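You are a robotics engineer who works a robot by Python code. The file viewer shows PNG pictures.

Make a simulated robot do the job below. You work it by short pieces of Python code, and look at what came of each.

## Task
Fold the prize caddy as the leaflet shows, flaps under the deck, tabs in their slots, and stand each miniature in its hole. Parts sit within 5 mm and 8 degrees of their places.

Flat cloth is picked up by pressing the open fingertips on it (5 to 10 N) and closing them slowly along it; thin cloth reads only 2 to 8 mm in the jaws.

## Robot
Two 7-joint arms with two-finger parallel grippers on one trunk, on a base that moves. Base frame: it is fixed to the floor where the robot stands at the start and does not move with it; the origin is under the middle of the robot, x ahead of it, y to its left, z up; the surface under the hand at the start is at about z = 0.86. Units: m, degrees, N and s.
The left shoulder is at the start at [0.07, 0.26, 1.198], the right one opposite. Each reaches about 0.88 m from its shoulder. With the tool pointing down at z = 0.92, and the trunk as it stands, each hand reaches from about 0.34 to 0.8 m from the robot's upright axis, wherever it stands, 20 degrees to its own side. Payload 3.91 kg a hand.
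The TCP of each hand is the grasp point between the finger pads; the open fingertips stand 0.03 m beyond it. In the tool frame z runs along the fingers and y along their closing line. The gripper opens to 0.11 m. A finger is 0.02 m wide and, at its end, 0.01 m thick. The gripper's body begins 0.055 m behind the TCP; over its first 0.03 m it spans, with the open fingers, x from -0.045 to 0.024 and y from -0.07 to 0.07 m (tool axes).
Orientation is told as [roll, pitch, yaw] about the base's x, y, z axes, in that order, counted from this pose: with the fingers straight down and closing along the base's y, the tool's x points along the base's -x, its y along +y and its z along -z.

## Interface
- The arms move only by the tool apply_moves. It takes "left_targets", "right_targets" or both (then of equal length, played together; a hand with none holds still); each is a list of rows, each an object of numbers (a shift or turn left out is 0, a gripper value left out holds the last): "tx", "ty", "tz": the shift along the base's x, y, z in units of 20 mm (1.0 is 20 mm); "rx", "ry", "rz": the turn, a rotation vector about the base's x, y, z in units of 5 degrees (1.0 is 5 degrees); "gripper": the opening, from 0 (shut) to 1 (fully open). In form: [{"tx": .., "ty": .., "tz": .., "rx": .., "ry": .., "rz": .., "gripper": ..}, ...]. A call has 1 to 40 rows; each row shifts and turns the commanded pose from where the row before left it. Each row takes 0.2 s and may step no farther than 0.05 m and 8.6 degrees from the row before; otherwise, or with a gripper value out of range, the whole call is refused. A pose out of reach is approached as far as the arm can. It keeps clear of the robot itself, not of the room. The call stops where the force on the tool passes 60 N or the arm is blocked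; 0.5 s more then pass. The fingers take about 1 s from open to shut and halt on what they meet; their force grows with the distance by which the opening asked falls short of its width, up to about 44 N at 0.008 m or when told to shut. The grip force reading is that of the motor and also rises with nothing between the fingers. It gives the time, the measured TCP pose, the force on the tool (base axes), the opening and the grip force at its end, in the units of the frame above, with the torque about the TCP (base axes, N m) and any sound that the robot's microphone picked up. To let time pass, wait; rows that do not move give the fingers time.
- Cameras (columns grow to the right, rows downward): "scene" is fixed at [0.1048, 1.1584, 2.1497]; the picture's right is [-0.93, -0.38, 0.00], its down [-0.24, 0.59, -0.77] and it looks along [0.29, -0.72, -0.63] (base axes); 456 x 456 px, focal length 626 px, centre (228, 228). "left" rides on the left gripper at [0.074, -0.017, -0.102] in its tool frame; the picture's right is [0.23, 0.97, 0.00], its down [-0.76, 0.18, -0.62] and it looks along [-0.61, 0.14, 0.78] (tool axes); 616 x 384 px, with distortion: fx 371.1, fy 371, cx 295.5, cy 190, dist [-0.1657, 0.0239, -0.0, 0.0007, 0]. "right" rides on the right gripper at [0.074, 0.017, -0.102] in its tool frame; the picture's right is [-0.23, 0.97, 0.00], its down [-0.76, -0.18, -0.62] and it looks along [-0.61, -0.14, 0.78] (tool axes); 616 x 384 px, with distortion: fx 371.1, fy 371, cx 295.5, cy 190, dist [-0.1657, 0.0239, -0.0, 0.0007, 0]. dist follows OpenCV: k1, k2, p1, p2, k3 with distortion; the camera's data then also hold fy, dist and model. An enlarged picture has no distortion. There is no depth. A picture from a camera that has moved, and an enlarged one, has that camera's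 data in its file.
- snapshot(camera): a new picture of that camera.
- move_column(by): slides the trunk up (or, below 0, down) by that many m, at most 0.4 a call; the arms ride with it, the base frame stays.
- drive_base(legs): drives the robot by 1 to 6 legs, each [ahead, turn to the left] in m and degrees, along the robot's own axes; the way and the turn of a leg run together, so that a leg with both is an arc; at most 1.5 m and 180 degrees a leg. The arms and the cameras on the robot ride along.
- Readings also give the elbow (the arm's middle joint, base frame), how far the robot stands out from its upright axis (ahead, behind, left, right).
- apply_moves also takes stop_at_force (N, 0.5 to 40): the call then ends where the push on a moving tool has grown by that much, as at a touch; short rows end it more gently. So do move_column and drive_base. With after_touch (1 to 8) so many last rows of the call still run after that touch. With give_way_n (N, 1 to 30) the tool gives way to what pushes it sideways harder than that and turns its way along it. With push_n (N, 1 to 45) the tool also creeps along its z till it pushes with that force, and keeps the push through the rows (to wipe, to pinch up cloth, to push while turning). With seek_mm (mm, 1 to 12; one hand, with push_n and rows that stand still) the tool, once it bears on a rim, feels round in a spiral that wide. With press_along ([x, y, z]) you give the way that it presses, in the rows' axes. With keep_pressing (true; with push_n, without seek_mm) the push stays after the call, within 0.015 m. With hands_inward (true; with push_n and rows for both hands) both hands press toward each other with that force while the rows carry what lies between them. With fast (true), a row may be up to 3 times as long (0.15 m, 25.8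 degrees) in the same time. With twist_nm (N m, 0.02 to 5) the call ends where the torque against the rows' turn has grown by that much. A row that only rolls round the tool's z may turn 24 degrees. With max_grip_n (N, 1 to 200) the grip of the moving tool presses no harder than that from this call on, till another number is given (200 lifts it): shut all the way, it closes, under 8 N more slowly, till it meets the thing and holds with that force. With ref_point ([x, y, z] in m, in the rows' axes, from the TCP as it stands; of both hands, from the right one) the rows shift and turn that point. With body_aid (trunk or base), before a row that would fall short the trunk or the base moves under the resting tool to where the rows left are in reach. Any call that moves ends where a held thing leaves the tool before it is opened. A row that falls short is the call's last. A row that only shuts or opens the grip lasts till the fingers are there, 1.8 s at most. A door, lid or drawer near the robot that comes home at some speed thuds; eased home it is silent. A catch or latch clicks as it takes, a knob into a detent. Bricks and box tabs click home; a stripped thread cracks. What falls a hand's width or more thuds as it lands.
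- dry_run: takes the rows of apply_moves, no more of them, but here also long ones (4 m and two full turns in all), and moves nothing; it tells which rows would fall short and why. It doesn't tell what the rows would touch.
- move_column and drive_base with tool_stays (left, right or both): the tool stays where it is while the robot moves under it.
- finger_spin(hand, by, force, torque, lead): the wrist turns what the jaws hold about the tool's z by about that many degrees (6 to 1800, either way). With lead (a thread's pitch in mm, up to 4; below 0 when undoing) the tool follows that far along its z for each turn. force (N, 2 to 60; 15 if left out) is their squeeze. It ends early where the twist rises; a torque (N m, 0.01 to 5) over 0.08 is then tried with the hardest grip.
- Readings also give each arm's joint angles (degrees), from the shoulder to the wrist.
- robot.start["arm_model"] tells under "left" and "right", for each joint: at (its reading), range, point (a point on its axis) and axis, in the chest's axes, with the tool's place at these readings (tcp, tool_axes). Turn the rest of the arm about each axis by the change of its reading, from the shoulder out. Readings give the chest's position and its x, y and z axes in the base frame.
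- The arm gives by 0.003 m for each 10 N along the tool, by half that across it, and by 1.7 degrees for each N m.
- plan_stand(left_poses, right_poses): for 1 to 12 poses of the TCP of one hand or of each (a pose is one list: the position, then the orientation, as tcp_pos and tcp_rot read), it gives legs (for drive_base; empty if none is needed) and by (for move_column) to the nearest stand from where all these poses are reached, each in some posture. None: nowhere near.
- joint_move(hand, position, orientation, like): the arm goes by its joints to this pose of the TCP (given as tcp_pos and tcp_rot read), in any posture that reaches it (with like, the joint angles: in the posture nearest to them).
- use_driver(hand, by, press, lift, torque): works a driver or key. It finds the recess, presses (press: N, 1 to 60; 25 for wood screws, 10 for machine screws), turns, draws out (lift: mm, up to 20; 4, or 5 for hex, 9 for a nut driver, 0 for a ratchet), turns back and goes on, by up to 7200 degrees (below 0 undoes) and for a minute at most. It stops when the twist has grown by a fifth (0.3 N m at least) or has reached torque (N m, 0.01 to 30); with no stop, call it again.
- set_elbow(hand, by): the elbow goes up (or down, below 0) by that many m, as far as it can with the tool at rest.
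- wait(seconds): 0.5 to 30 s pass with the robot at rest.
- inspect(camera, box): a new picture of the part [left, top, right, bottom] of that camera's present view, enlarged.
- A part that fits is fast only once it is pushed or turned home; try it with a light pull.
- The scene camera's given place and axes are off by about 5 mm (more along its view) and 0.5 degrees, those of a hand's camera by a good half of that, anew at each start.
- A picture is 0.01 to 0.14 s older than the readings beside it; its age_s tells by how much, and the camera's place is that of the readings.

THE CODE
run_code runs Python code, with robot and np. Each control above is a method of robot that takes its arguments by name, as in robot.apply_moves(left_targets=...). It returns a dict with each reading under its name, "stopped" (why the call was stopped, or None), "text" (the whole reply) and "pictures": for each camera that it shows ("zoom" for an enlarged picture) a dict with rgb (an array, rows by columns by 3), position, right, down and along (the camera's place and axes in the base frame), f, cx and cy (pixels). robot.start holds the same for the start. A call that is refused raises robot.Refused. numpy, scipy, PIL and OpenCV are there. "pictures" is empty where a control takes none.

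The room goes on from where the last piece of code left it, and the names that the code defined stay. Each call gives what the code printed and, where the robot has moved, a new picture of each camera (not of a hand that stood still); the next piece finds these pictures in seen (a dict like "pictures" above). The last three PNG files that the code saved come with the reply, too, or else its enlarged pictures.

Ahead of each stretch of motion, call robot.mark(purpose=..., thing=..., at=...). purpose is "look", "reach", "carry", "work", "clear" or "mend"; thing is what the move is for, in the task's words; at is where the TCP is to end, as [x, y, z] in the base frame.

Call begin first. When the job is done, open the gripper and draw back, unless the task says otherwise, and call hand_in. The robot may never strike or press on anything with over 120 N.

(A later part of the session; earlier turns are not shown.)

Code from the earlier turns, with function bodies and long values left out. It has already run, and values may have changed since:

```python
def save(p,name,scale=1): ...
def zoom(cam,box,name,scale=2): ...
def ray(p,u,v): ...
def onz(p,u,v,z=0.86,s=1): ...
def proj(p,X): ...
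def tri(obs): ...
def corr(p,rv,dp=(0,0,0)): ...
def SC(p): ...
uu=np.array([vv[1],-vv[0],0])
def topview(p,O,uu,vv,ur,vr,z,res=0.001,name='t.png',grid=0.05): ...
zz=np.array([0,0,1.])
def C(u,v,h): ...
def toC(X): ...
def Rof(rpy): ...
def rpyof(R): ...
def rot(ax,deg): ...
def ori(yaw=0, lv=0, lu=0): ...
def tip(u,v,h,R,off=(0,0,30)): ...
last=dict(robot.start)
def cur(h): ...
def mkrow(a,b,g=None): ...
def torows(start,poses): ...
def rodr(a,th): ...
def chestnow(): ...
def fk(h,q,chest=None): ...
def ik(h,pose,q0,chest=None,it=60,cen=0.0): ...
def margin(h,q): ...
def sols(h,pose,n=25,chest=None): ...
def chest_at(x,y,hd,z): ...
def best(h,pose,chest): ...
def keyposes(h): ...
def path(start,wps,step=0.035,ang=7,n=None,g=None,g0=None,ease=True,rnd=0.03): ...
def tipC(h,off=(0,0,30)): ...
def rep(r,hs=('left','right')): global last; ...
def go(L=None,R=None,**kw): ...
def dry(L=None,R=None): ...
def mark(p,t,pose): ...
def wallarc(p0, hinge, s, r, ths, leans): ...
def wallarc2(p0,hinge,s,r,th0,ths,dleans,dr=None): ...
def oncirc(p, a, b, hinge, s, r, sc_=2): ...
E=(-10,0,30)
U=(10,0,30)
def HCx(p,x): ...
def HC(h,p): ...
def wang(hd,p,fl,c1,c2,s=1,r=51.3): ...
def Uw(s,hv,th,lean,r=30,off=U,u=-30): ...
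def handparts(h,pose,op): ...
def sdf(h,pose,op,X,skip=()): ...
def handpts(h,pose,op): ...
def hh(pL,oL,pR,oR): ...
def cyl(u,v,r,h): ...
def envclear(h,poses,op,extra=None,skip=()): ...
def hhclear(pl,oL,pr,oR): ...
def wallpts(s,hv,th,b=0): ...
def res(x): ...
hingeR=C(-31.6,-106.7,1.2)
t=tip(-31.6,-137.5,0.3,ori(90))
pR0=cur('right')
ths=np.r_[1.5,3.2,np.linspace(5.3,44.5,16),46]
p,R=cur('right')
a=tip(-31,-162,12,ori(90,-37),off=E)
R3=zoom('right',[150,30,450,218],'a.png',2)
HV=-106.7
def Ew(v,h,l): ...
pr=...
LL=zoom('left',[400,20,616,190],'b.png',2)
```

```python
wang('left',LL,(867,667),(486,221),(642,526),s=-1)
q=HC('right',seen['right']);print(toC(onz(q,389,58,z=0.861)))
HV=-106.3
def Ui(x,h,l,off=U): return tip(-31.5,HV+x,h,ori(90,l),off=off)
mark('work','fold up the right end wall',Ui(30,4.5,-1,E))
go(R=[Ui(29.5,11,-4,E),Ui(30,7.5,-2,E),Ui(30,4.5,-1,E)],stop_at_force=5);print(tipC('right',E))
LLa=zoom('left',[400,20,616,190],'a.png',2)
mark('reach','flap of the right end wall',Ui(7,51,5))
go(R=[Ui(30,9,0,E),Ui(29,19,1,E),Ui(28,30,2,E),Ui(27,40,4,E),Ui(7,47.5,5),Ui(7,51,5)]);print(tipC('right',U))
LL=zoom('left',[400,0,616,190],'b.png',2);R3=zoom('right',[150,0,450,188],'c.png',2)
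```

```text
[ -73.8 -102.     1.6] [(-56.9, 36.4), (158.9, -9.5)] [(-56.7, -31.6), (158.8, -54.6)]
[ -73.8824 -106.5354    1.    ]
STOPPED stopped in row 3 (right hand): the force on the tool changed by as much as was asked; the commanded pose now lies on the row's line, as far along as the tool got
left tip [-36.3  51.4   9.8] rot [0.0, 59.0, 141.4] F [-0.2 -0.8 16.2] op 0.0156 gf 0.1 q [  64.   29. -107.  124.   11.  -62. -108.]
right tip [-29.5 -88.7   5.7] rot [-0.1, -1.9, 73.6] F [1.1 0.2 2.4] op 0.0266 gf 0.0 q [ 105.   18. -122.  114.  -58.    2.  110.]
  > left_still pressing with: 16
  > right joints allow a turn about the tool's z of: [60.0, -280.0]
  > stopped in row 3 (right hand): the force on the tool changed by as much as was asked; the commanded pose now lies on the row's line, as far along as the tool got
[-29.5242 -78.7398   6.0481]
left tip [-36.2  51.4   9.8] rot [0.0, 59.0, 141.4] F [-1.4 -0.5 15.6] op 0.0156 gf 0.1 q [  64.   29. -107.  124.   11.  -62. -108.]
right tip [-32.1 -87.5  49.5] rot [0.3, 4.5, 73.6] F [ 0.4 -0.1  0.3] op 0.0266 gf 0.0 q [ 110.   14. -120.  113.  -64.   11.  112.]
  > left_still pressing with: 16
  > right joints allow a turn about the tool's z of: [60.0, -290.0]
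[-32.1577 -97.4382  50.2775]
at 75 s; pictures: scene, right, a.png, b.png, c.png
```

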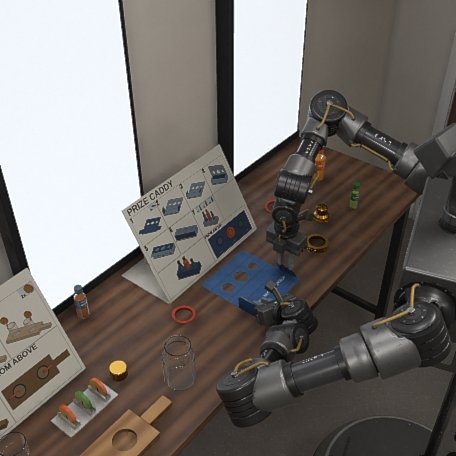

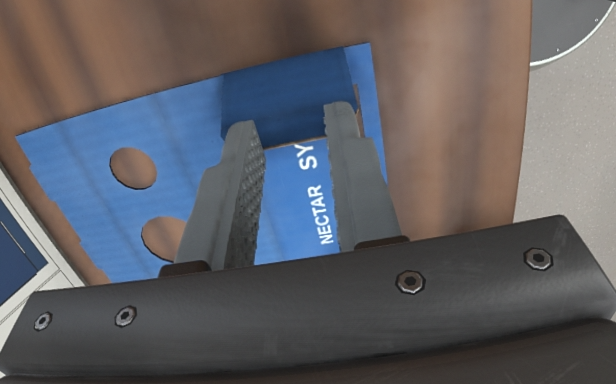

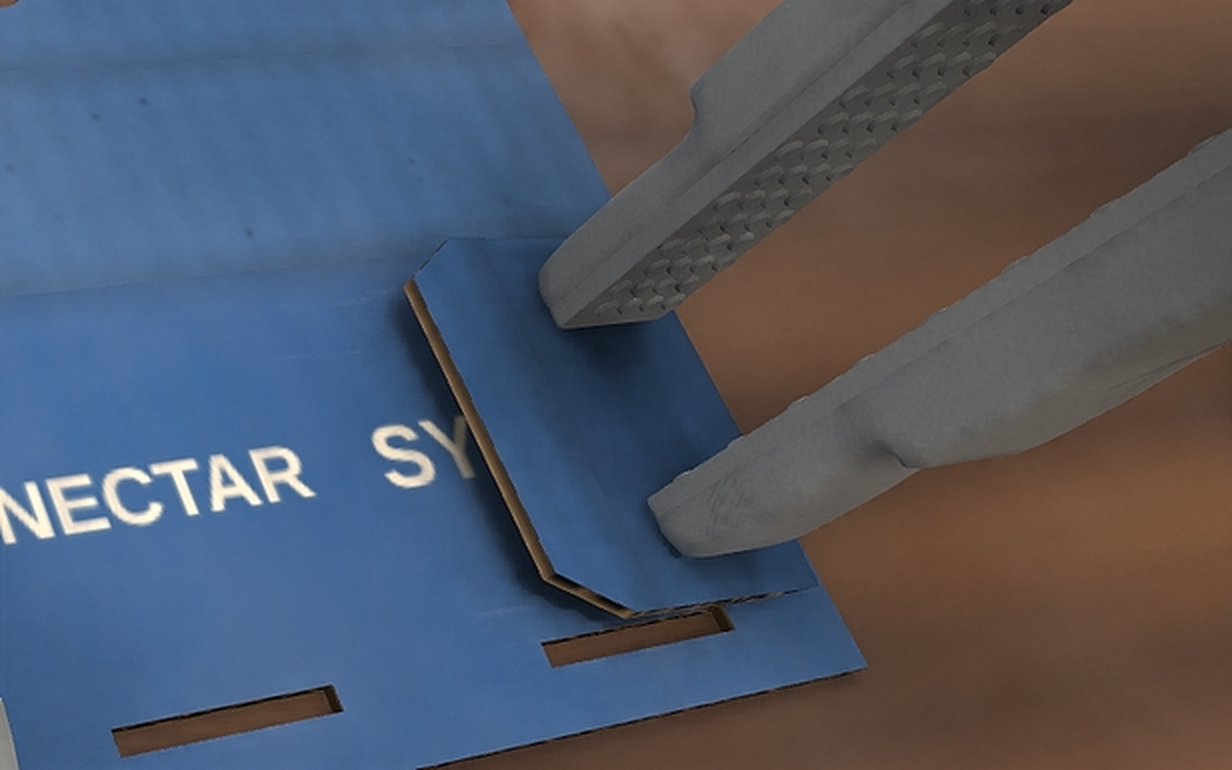

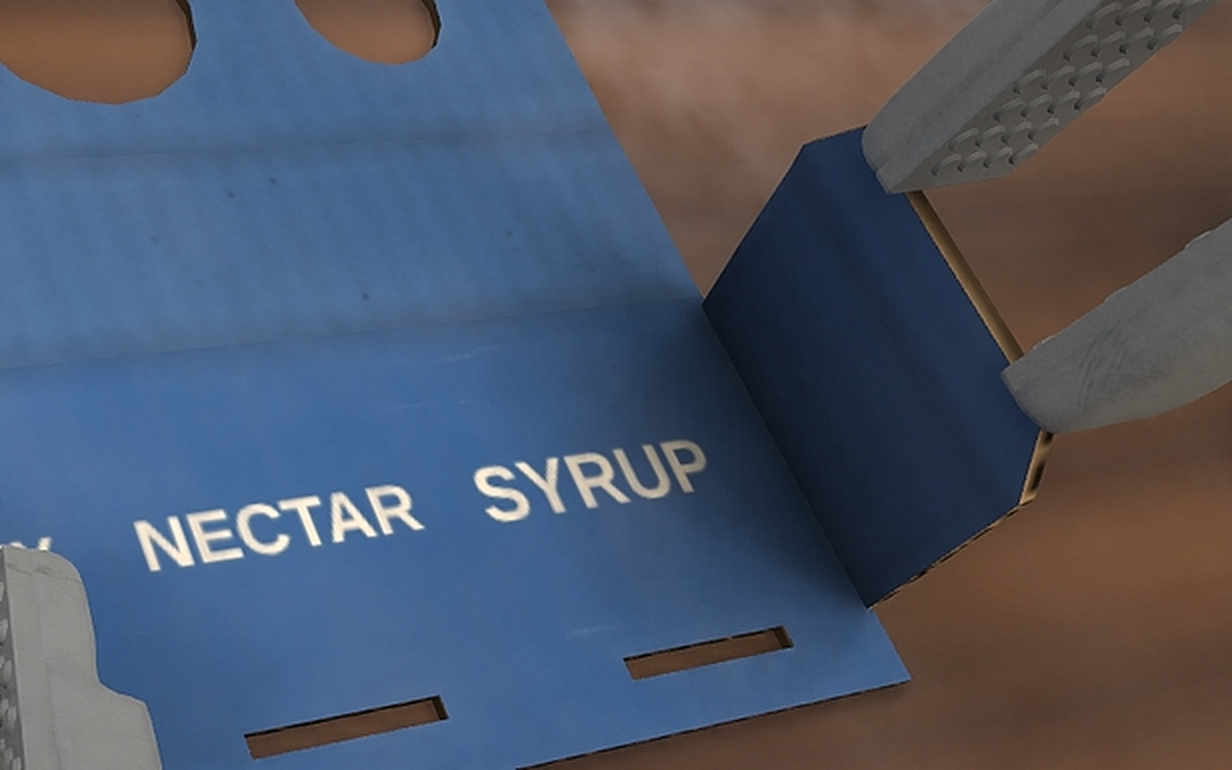

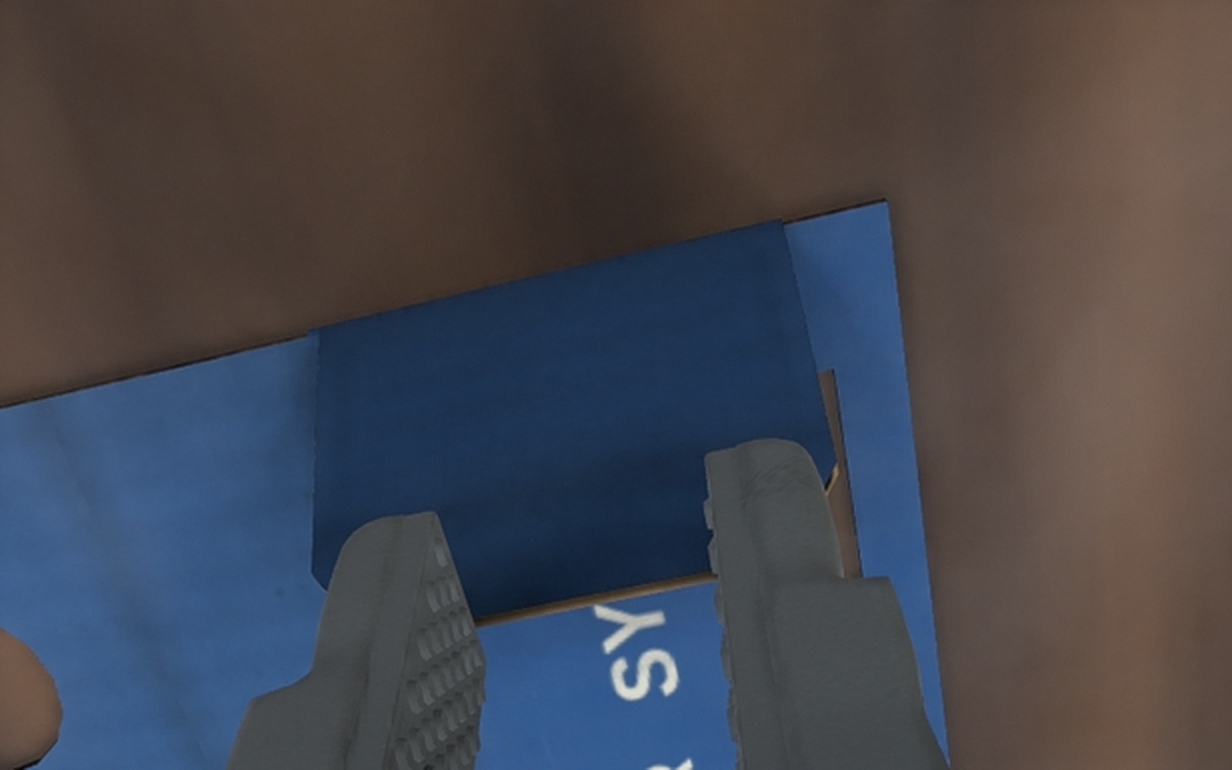

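```python
wang('left',LLa,(866,666),(404,287),(543,580),s=-1)
wang('left',LL,(910,679),(803,145),(1021,503),s=-1,r=40.4)
q=HC('right',R3);h=onz(q,887,201,z=0.8616,s=2);print(toC(h));print(oncirc(q,600,597,h,-1,51.4),oncirc(q,312,573,h,-1,40.4))
q=HC('left',LL)
for px in((886,193),(1020,172),(910,192)):
    o,d=ray(q,px[0]/2,px[1]/2);t=(-20.5-toC(o)[0])/(d@uu*1000);print(toC(o+t*d))
```

```text
[ -73.7 -102.2    1.6] [(-78.2, 28.6), (173.4, -9.4)] [(-78.4, -35.8), (173.6, -54.7)]
[ -73.7 -102.2    1.6] [(1.4, 29.6), (118.2, -2.7)] [(2.1, -48.8), (117.7, -61.5)]
[ -73.687  -105.2457    1.6   ]
[(-167.2, -25.6), (115.5, -33.2)] [(-159.1, 17.3), (114.1, -0.5)]
[-20.5    -74.76    47.1933]
[-20.5    -96.1366  49.043 ]
[-20.5    -79.1631  47.0126]
at 75 s; pictures: none, as the robot has not moved
```

```python
mark('work','fold in the right flap',Ui(9,40.5,10))
go(R=[Ui(12,51,6),Ui(14.4,51.1,8),Ui(13.8,49.5,10),Ui(12.8,47.5,10),Ui(11.6,45,10),Ui(10.3,42.5,10),Ui(9.3,40.7,10)]+[Ui(9.3,40.7,10)]*2,stop_at_force=22);print(tipC('right',U))
LL=zoom('left',[400,0,616,190],'b.png',2);R3=zoom('right',[150,0,450,188],'c.png',2)
```

```text
left tip [-36.2  51.4   9.8] rot [0.0, 59.0, 141.4] F [-0.5 -0.7 15.8] op 0.0156 gf 0.1 q [  64.   29. -107.  124.   11.  -62. -108.]
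right tip [-31.6 -88.4  39.7] rot [0.0, 10.3, 74.0] F [1.1 0.4 0.6] op 0.0266 gf 0.1 q [ 110.    9. -122.  109.  -67.   14.  112.]
  > left_mean force: [-0.21, -0.45, 15.95]
  > left_still pressing with: 16
  > right_mean force: [0.23, -0.24, -0.21]
  > right joints allow a turn about the tool's z of: [60.0, -290.0]
[-31.5686 -98.2418  41.4715]
at 77 s; pictures: scene, right, b.png, c.png
```

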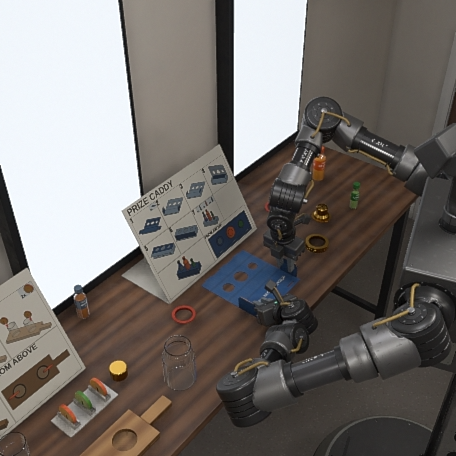

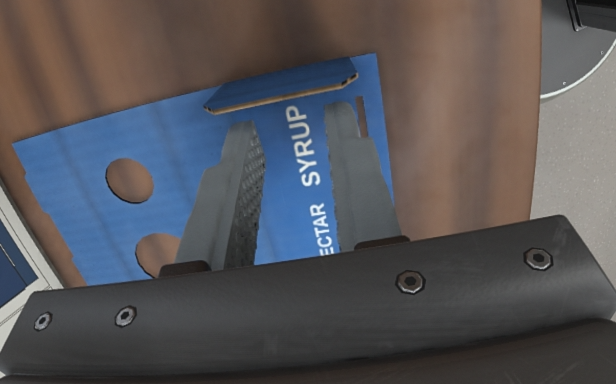

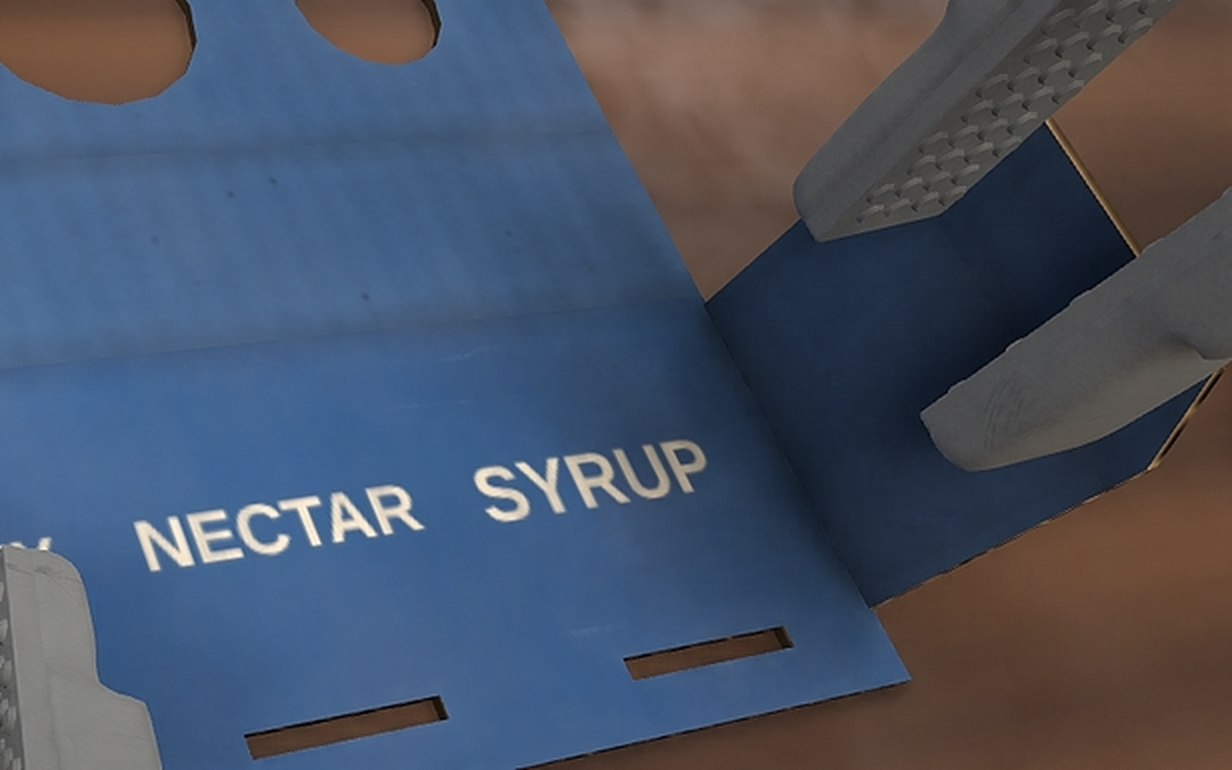

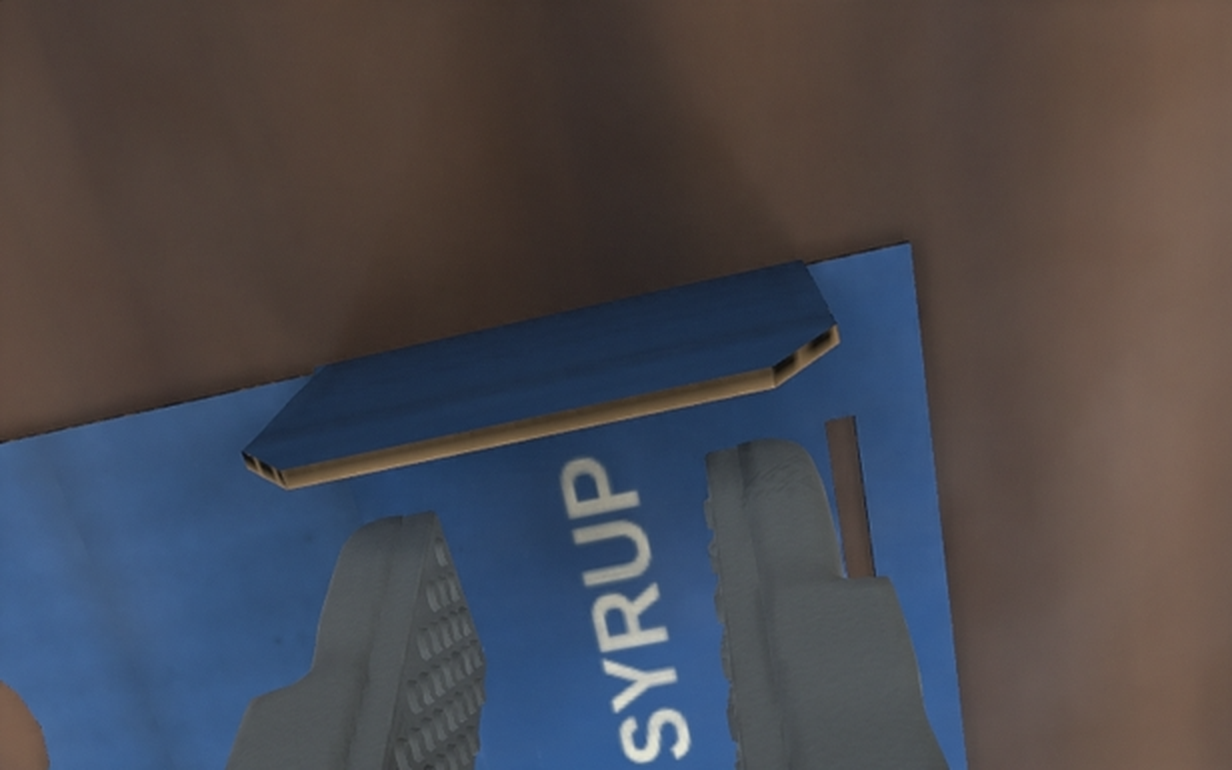

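```python
wang('right',R3,(910,243),(289,490),(776,387),s=-1)
mark('mend','flap of the right end wall',Ui(-11.5,56.5,0))
go(R=[Ui(8,50,7),Ui(5,57.5,4),Ui(-3,59.5,1),Ui(-10,58.5,0),Ui(-12,56.5,0)]);print(tipC('right',U))
R3=zoom('right',[150,0,450,188],'a.png',2)
mark('work','fold in the right flap',Ui(2,47.5,3))
go(R=[Ui(-9,54.5,0),Ui(-5.5,52.2,0),Ui(-1.5,50,1),Ui(2,47.5,3)]+[Ui(2,47.5,3)]*2,stop_at_force=25);print(tipC('right',U))
LL=zoom('left',[400,0,616,190],'b.png',2);R3=zoom('right',[150,0,450,188],'c.png',2)
```

```text
[ -73.3 -105.7    1.6] [(-118.2, 24.3), (91.3, -7.9)] [(-118.2, -56.5), (91.3, -53.7)]
left tip [-36.2  51.4   9.8] rot [0.0, 59.0, 141.4] F [ 0.2 -0.1 16.3] op 0.0156 gf 0.1 q [  64.   29. -107.  124.   11.  -62. -108.]
right tip [ -30.7 -107.6   57.1] rot [-0.3, 0.1, 73.5] F [0.7 0.5 0.5] op 0.0266 gf 0.1 q [ 112.   20. -120.  119.  -61.    8.  111.]
  > left_still pressing with: 16
  > right joints allow a turn about the tool's z of: [60.0, -280.0]
[ -30.7212 -117.551    57.1179]
left tip [-36.8  51.8   9.8] rot [0.0, 59.0, 141.4] F [ 0.8  0.  15. ] op 0.0156 gf 0.0 q [  64.   29. -107.  124.   11.  -62. -108.]
right tip [-32.6 -92.8  51.5] rot [-0.1, 2.4, 73.4] F [ 0.9  2.3 10.3] op 0.0266 gf 0.2 q [ 111.   16. -120.  115.  -63.    9.  112.]
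  > left_mean force: [0.15, -0.19, 15.57]
  > left_still pressing with: 16
  > right_mean force: [0.84, 1.61, 9.22]
  > right joints allow a turn about the tool's z of: [60.0, -290.0]
[ -32.603  -102.7958   51.9451]
at 80 s; pictures: scene, right, a.png, b.png, c.png
```

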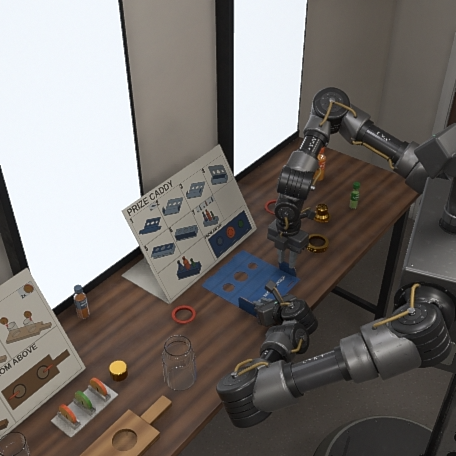

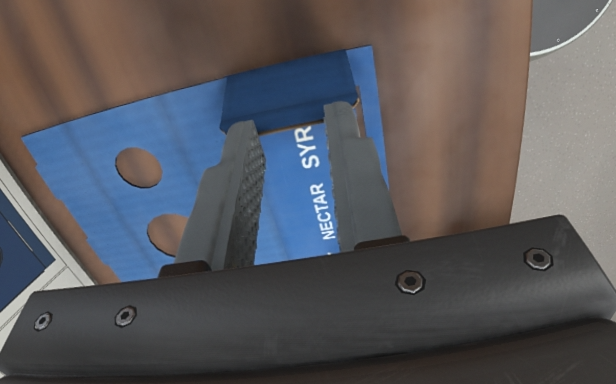

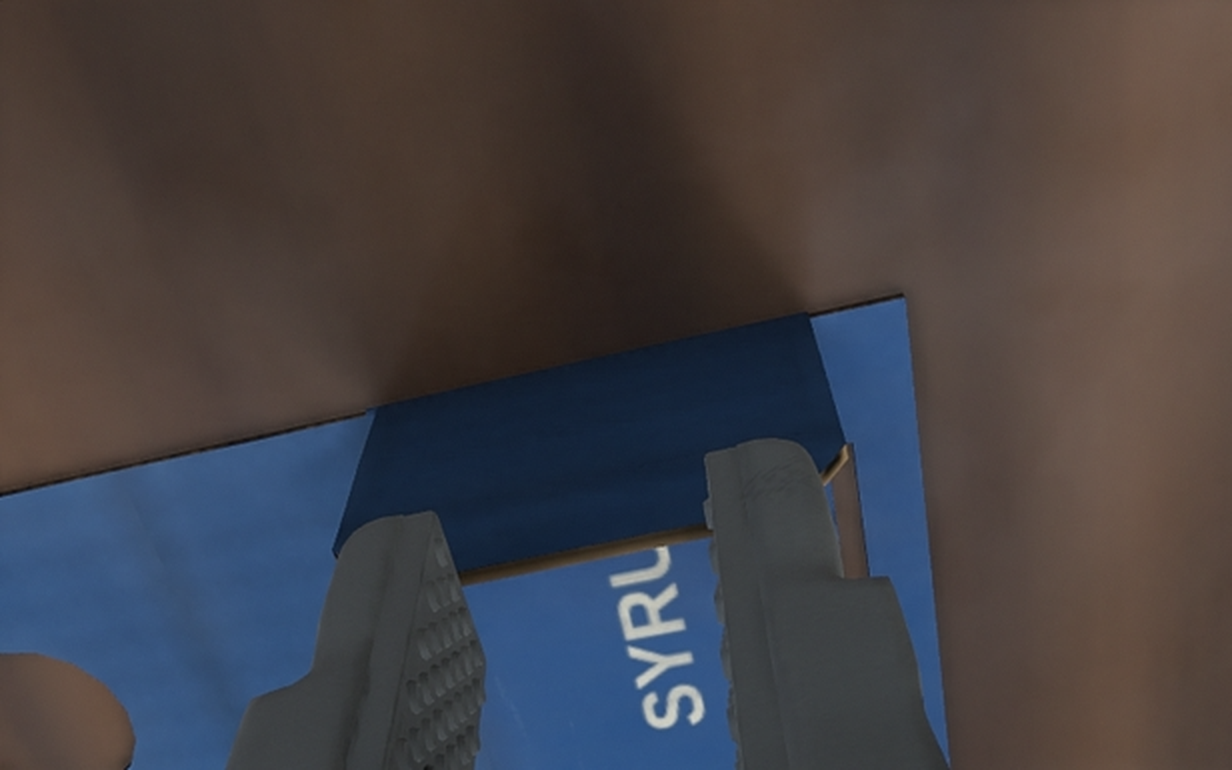

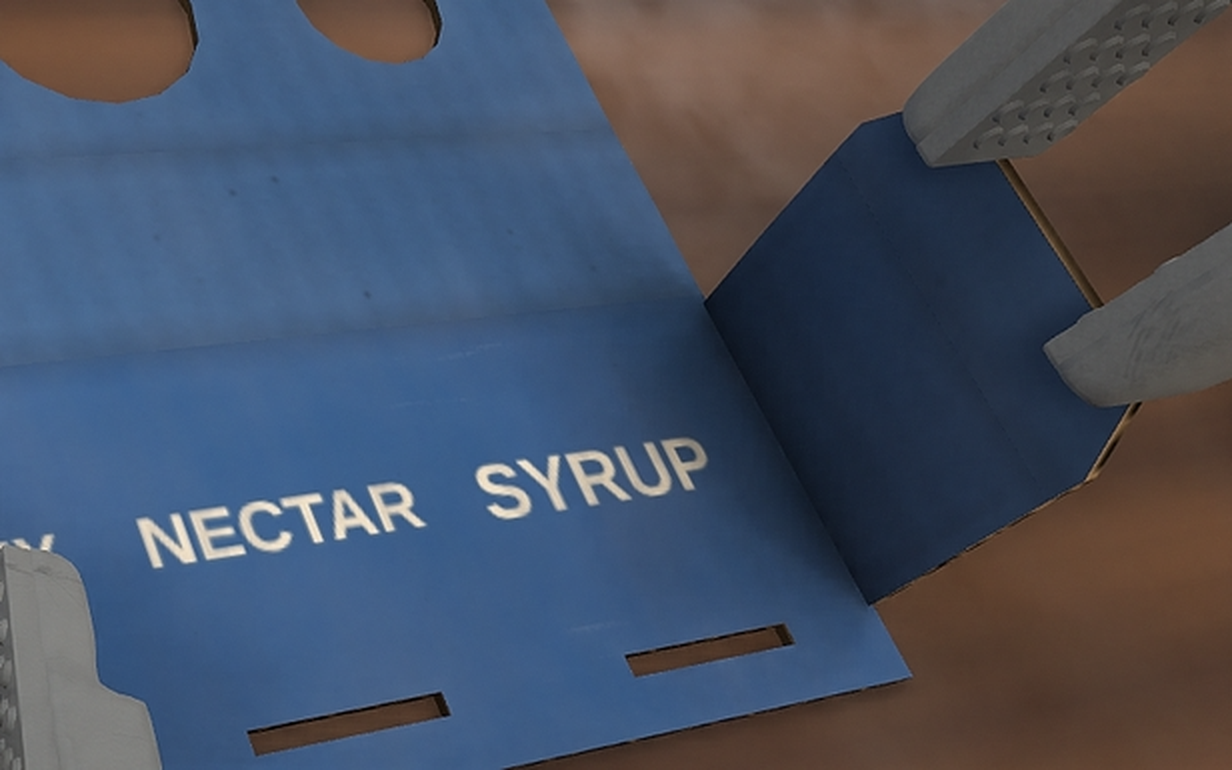

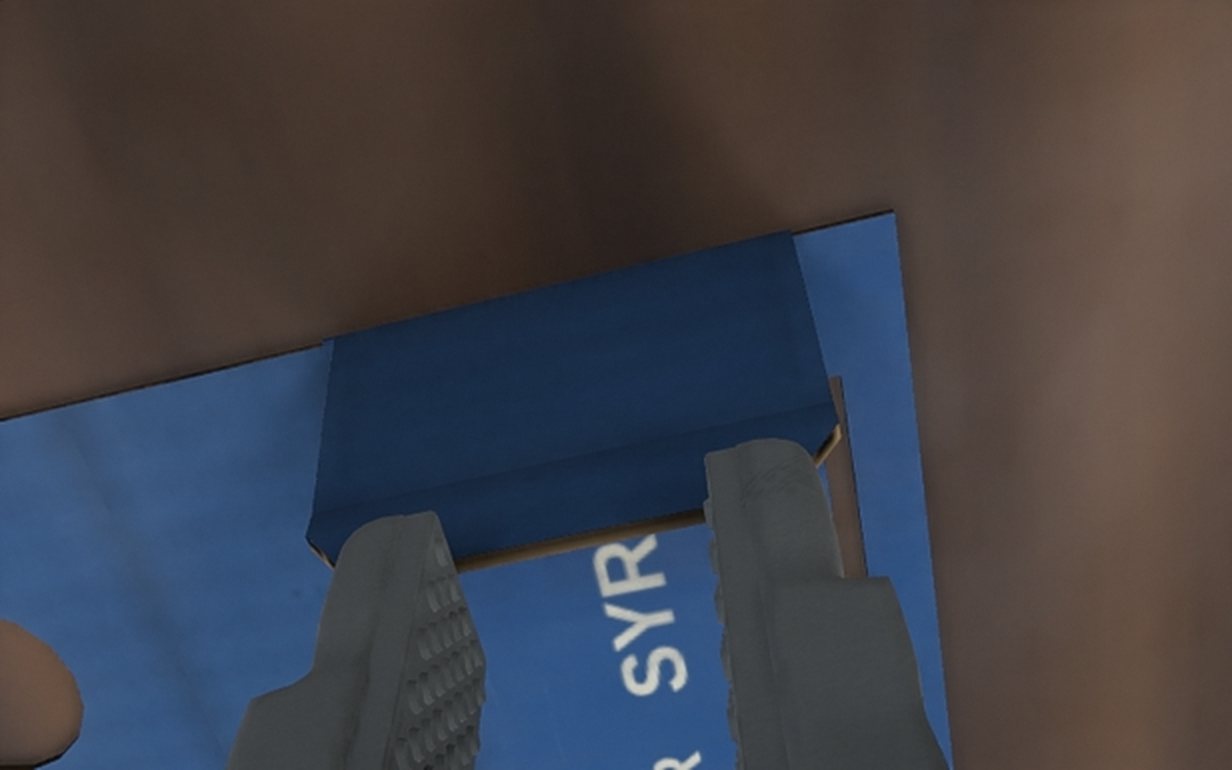

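```python
HV=-105.7
def Fi(x,h,l,yaw=180,off=(0,0,30)): return tip(-31,HV+x,h,ori(yaw,l),off=off)
dz=zz*0.0044
a=Fi(0,41,0)
pr=[Fi(11,55,2,92),Fi(9,60,1,98)]+path(Fi(9,60,1,98),[Fi(0,58,0,174)],ang=8,ease=False,step=.01)+[Fi(0,53,0,179),Fi(0,46,0),a]
pr=[(x[0]+dz,x[1],14) for x in pr]
def flaparc(s,hv,u,wall,lean,dh):
    t=np.radians(wall);x=-36.5*np.cos(t)+2.5*np.sin(np.radians(lean))-0.8*np.cos(np.radians(lean));h=1.6+dh+36.5*np.sin(t)+2.5*np.cos(np.radians(lean))+0.8*np.sin(np.radians(lean))
    return tip(u,hv-s*x,h,ori(180,-s*lean))
pb=[flaparc(-1,HV,-31,90-15*f,38*f,0.5) for f in np.linspace(0.125,1,8)]
hhclear([cur('left')],16,pr+pb,14)
if dry(R=pr+pb):
    mark('mend','flap of the right end wall',a);go(R=pr)
LL=zoom('left',[400,0,616,190],'b.png',2);R3=zoom('right',[150,30,450,218],'c.png',2)
```

```text
hands (43, 'cam', 'wrist', 22)
dry: every row is in reach
left tip [-36.3  51.5   9.8] rot [0.1, 59.0, 141.5] F [ 0.3  0.3 15.5] op 0.0156 gf 0.0 q [  64.   29. -107.  124.   11.  -62. -108.]
right tip [ -31.  -107.9   41.8] rot [0.4, 0.6, 164.1] F [ 0.2 -0.4  0.6] op 0.0144 gf 0.1 q [ 113.   18. -126.  118.  -56.    6.   22.]
  > left_still pressing with: 16
  > right joints allow a turn about the tool's z of: [150.0, -190.0]
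at 84 s; pictures: scene, right, b.png, c.png
```

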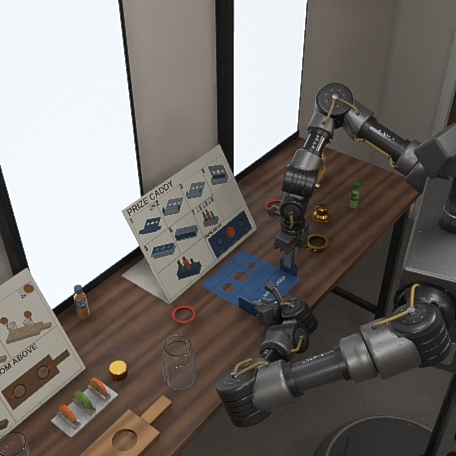

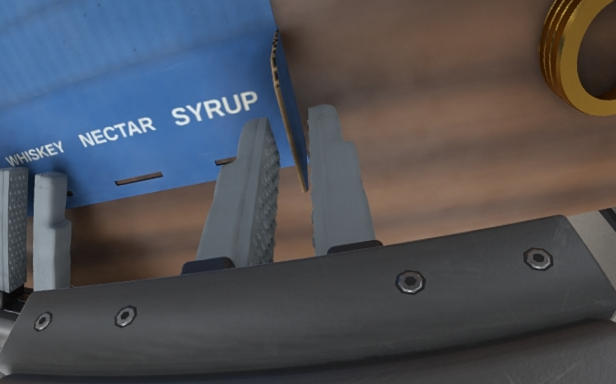

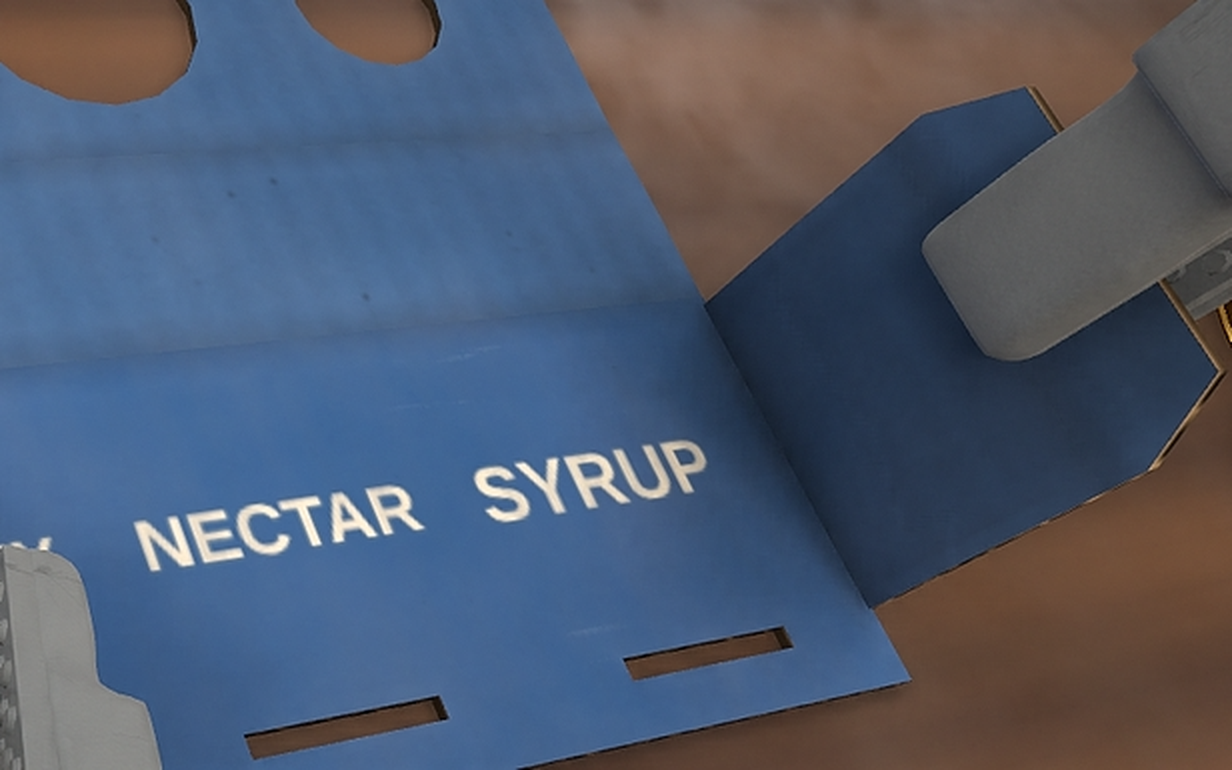

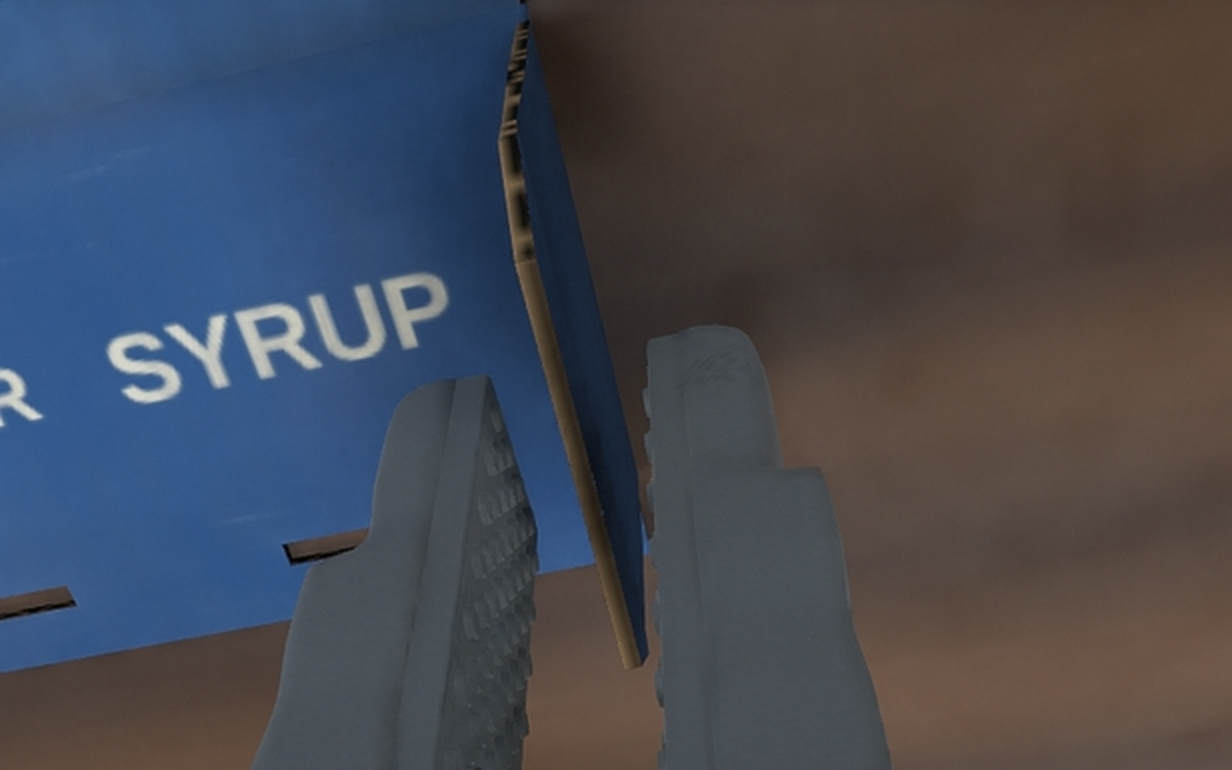

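```python
q=HC('right',R3);print(toC(onz(q,522,12,z=0.8616,s=2)),toC(onz(q,516,262,z=0.86+0.0535,s=2)),toC(onz(q,625,668,z=0.86+0.0535,s=2)))
HV=-107.6
pb=[flaparc(-1,HV,-31,90-15*f,40*f,0.7) for f in np.linspace(0.1,1,10)]
a=flaparc(-1,HV,-31,90,0,0.7)
mark('work','fold in the right flap',pb[-1])
if dry(R=[a]+pb):
    go(R=[a,a+(0,),a],max_grip_n=10)
    go(R=pb+[pb[-1]]*2)
LL=zoom('left',[400,0,616,190],'b.png',2);R3=zoom('right',[150,0,450,188],'c.png',2)
```

```text
[   0.0005 -107.019     1.6   ] [  -7.7808 -106.7936   53.5   ] [ -53.1248 -106.6564   53.5   ]
dry: every row is in reach
left tip [-36.3  51.4   9.8] rot [0.0, 59.0, 141.4] F [ 0.3  0.2 15. ] op 0.0156 gf 0.0 q [  64.   29. -107.  124.   11.  -62. -108.]
right tip [ -31.  -108.5   40.4] rot [0.0, 0.0, 163.8] F [-1.  -0.2  1.9] op 0.0006 gf 43.8 q [ 113.   18. -126.  118.  -55.    7.   22.]
  > left_mean force: [0.54, -0.28, 15.19]
  > left_still pressing with: 16
  > right_mean force: [-0.62, -0.03, 0.88]
  > right joints allow a turn about the tool's z of: [150.0, -190.0]
left tip [-36.2  51.6   9.9] rot [0.0, 59.0, 141.4] F [ 0.5 -0.3 16.2] op 0.0156 gf 0.1 q [  64.   29. -107.  124.   11.  -62. -108.]
right tip [ -30.4 -113.8   38.2] rot [39.4, 0.1, 163.6] F [-1.6  1.5  0.1] op 0.0006 gf 44.2 q [ 109.  -14. -138.   92.  -76.   34.   15.]
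  > left_mean force: [-0.06, 0.41, 15.7]
  > left_still pressing with: 16
  > right_mean force: [-0.65, 2.07, 0.27]
  > right joints allow a turn about the tool's z of: [160.0, -190.0]
at 88 s; pictures: scene, right, b.png, c.png
```

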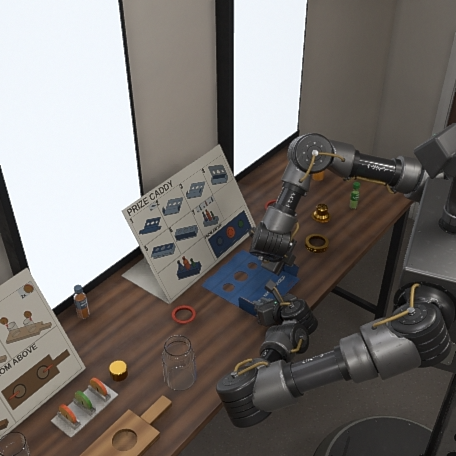

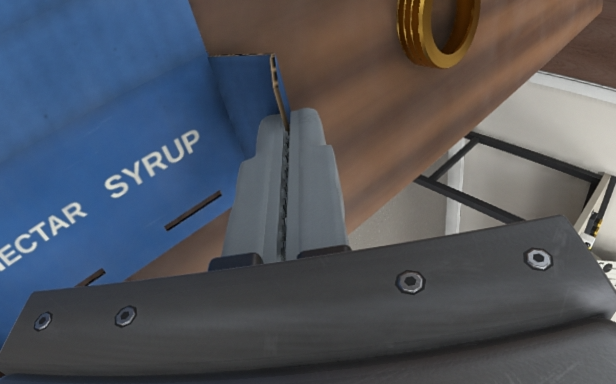

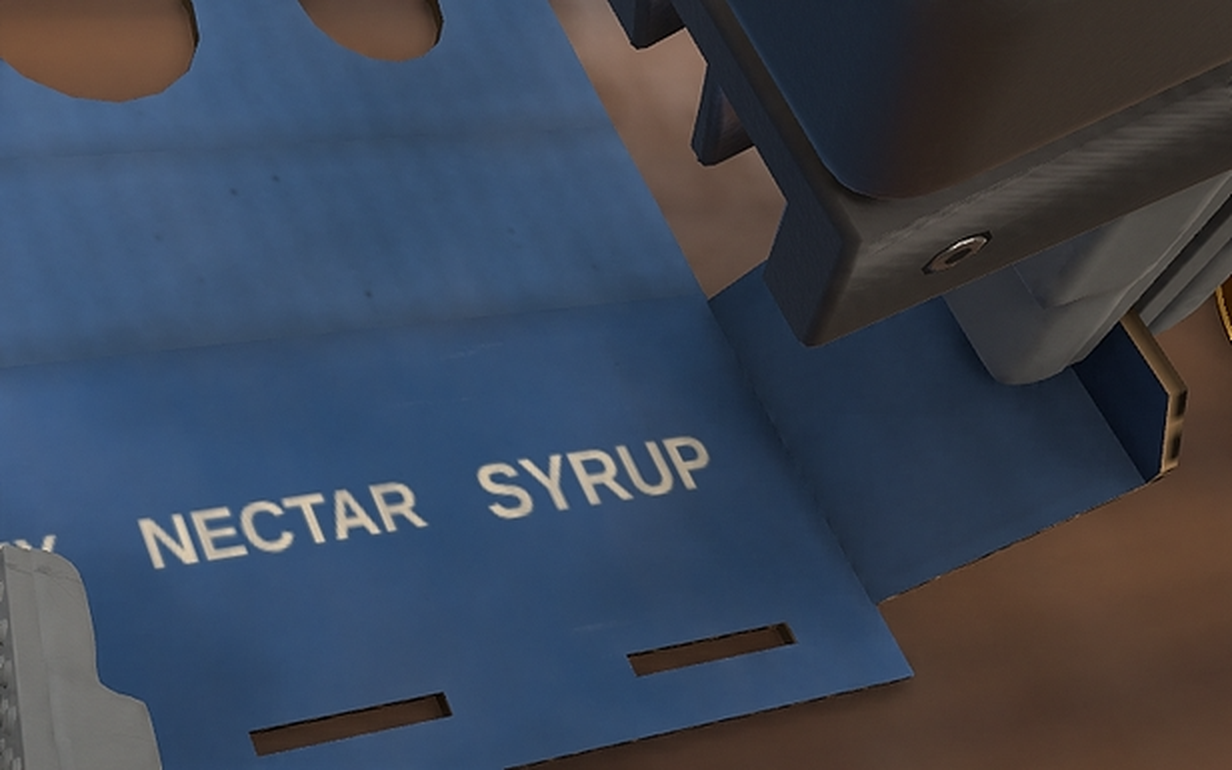

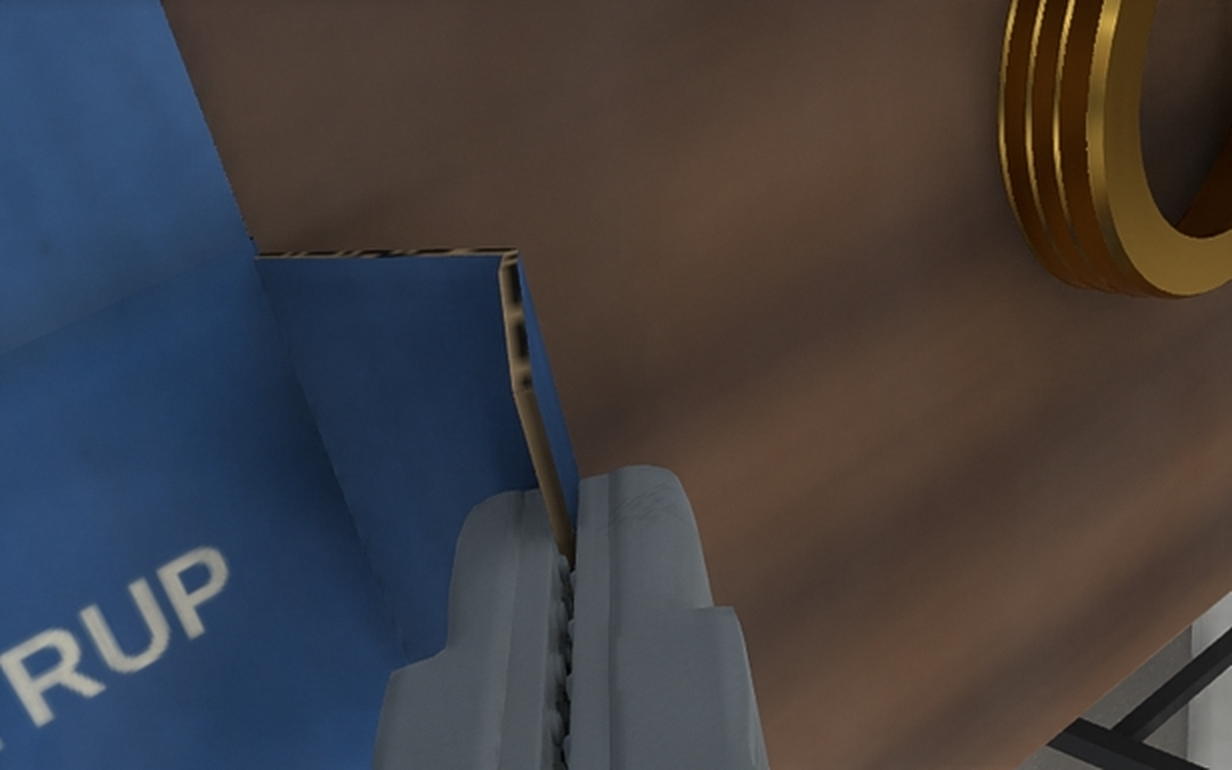

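```python
HV=-107.2
p,R=cur('right')
pr=[(p,R,13),Fi(-2,43,35),Fi(2,48,29),Fi(6,54,22),Fi(8,58,15),Fi(8,58,8)+(0,),Fi(7.5,56.5,3),Fi(7.3,55.5,2)]
mark('reach','edge of the right flap',pr[-1]);go(R=pr)
LL=zoom('left',[400,0,616,190],'b.png',2);R3=zoom('right',[150,0,450,188],'c.png',2)
```

```text
left tip [-36.3  51.5   9.8] rot [0.1, 59.0, 141.5] F [-0.4  0.1 16.9] op 0.0156 gf 0.1 q [  64.   29. -107.  124.   11.  -62. -108.]
right tip [ -32.2 -100.3   57. ] rot [2.3, 0.0, 163.7] F [ 0.4 -0.2  0.5] op 0.0002 gf 33.8 q [ 114.   16. -124.  117.  -58.   10.   22.]
  > left_still pressing with: 16
  > right joints allow a turn about the tool's z of: [150.0, -200.0]
at 90 s; pictures: scene, right, b.png, c.png
```

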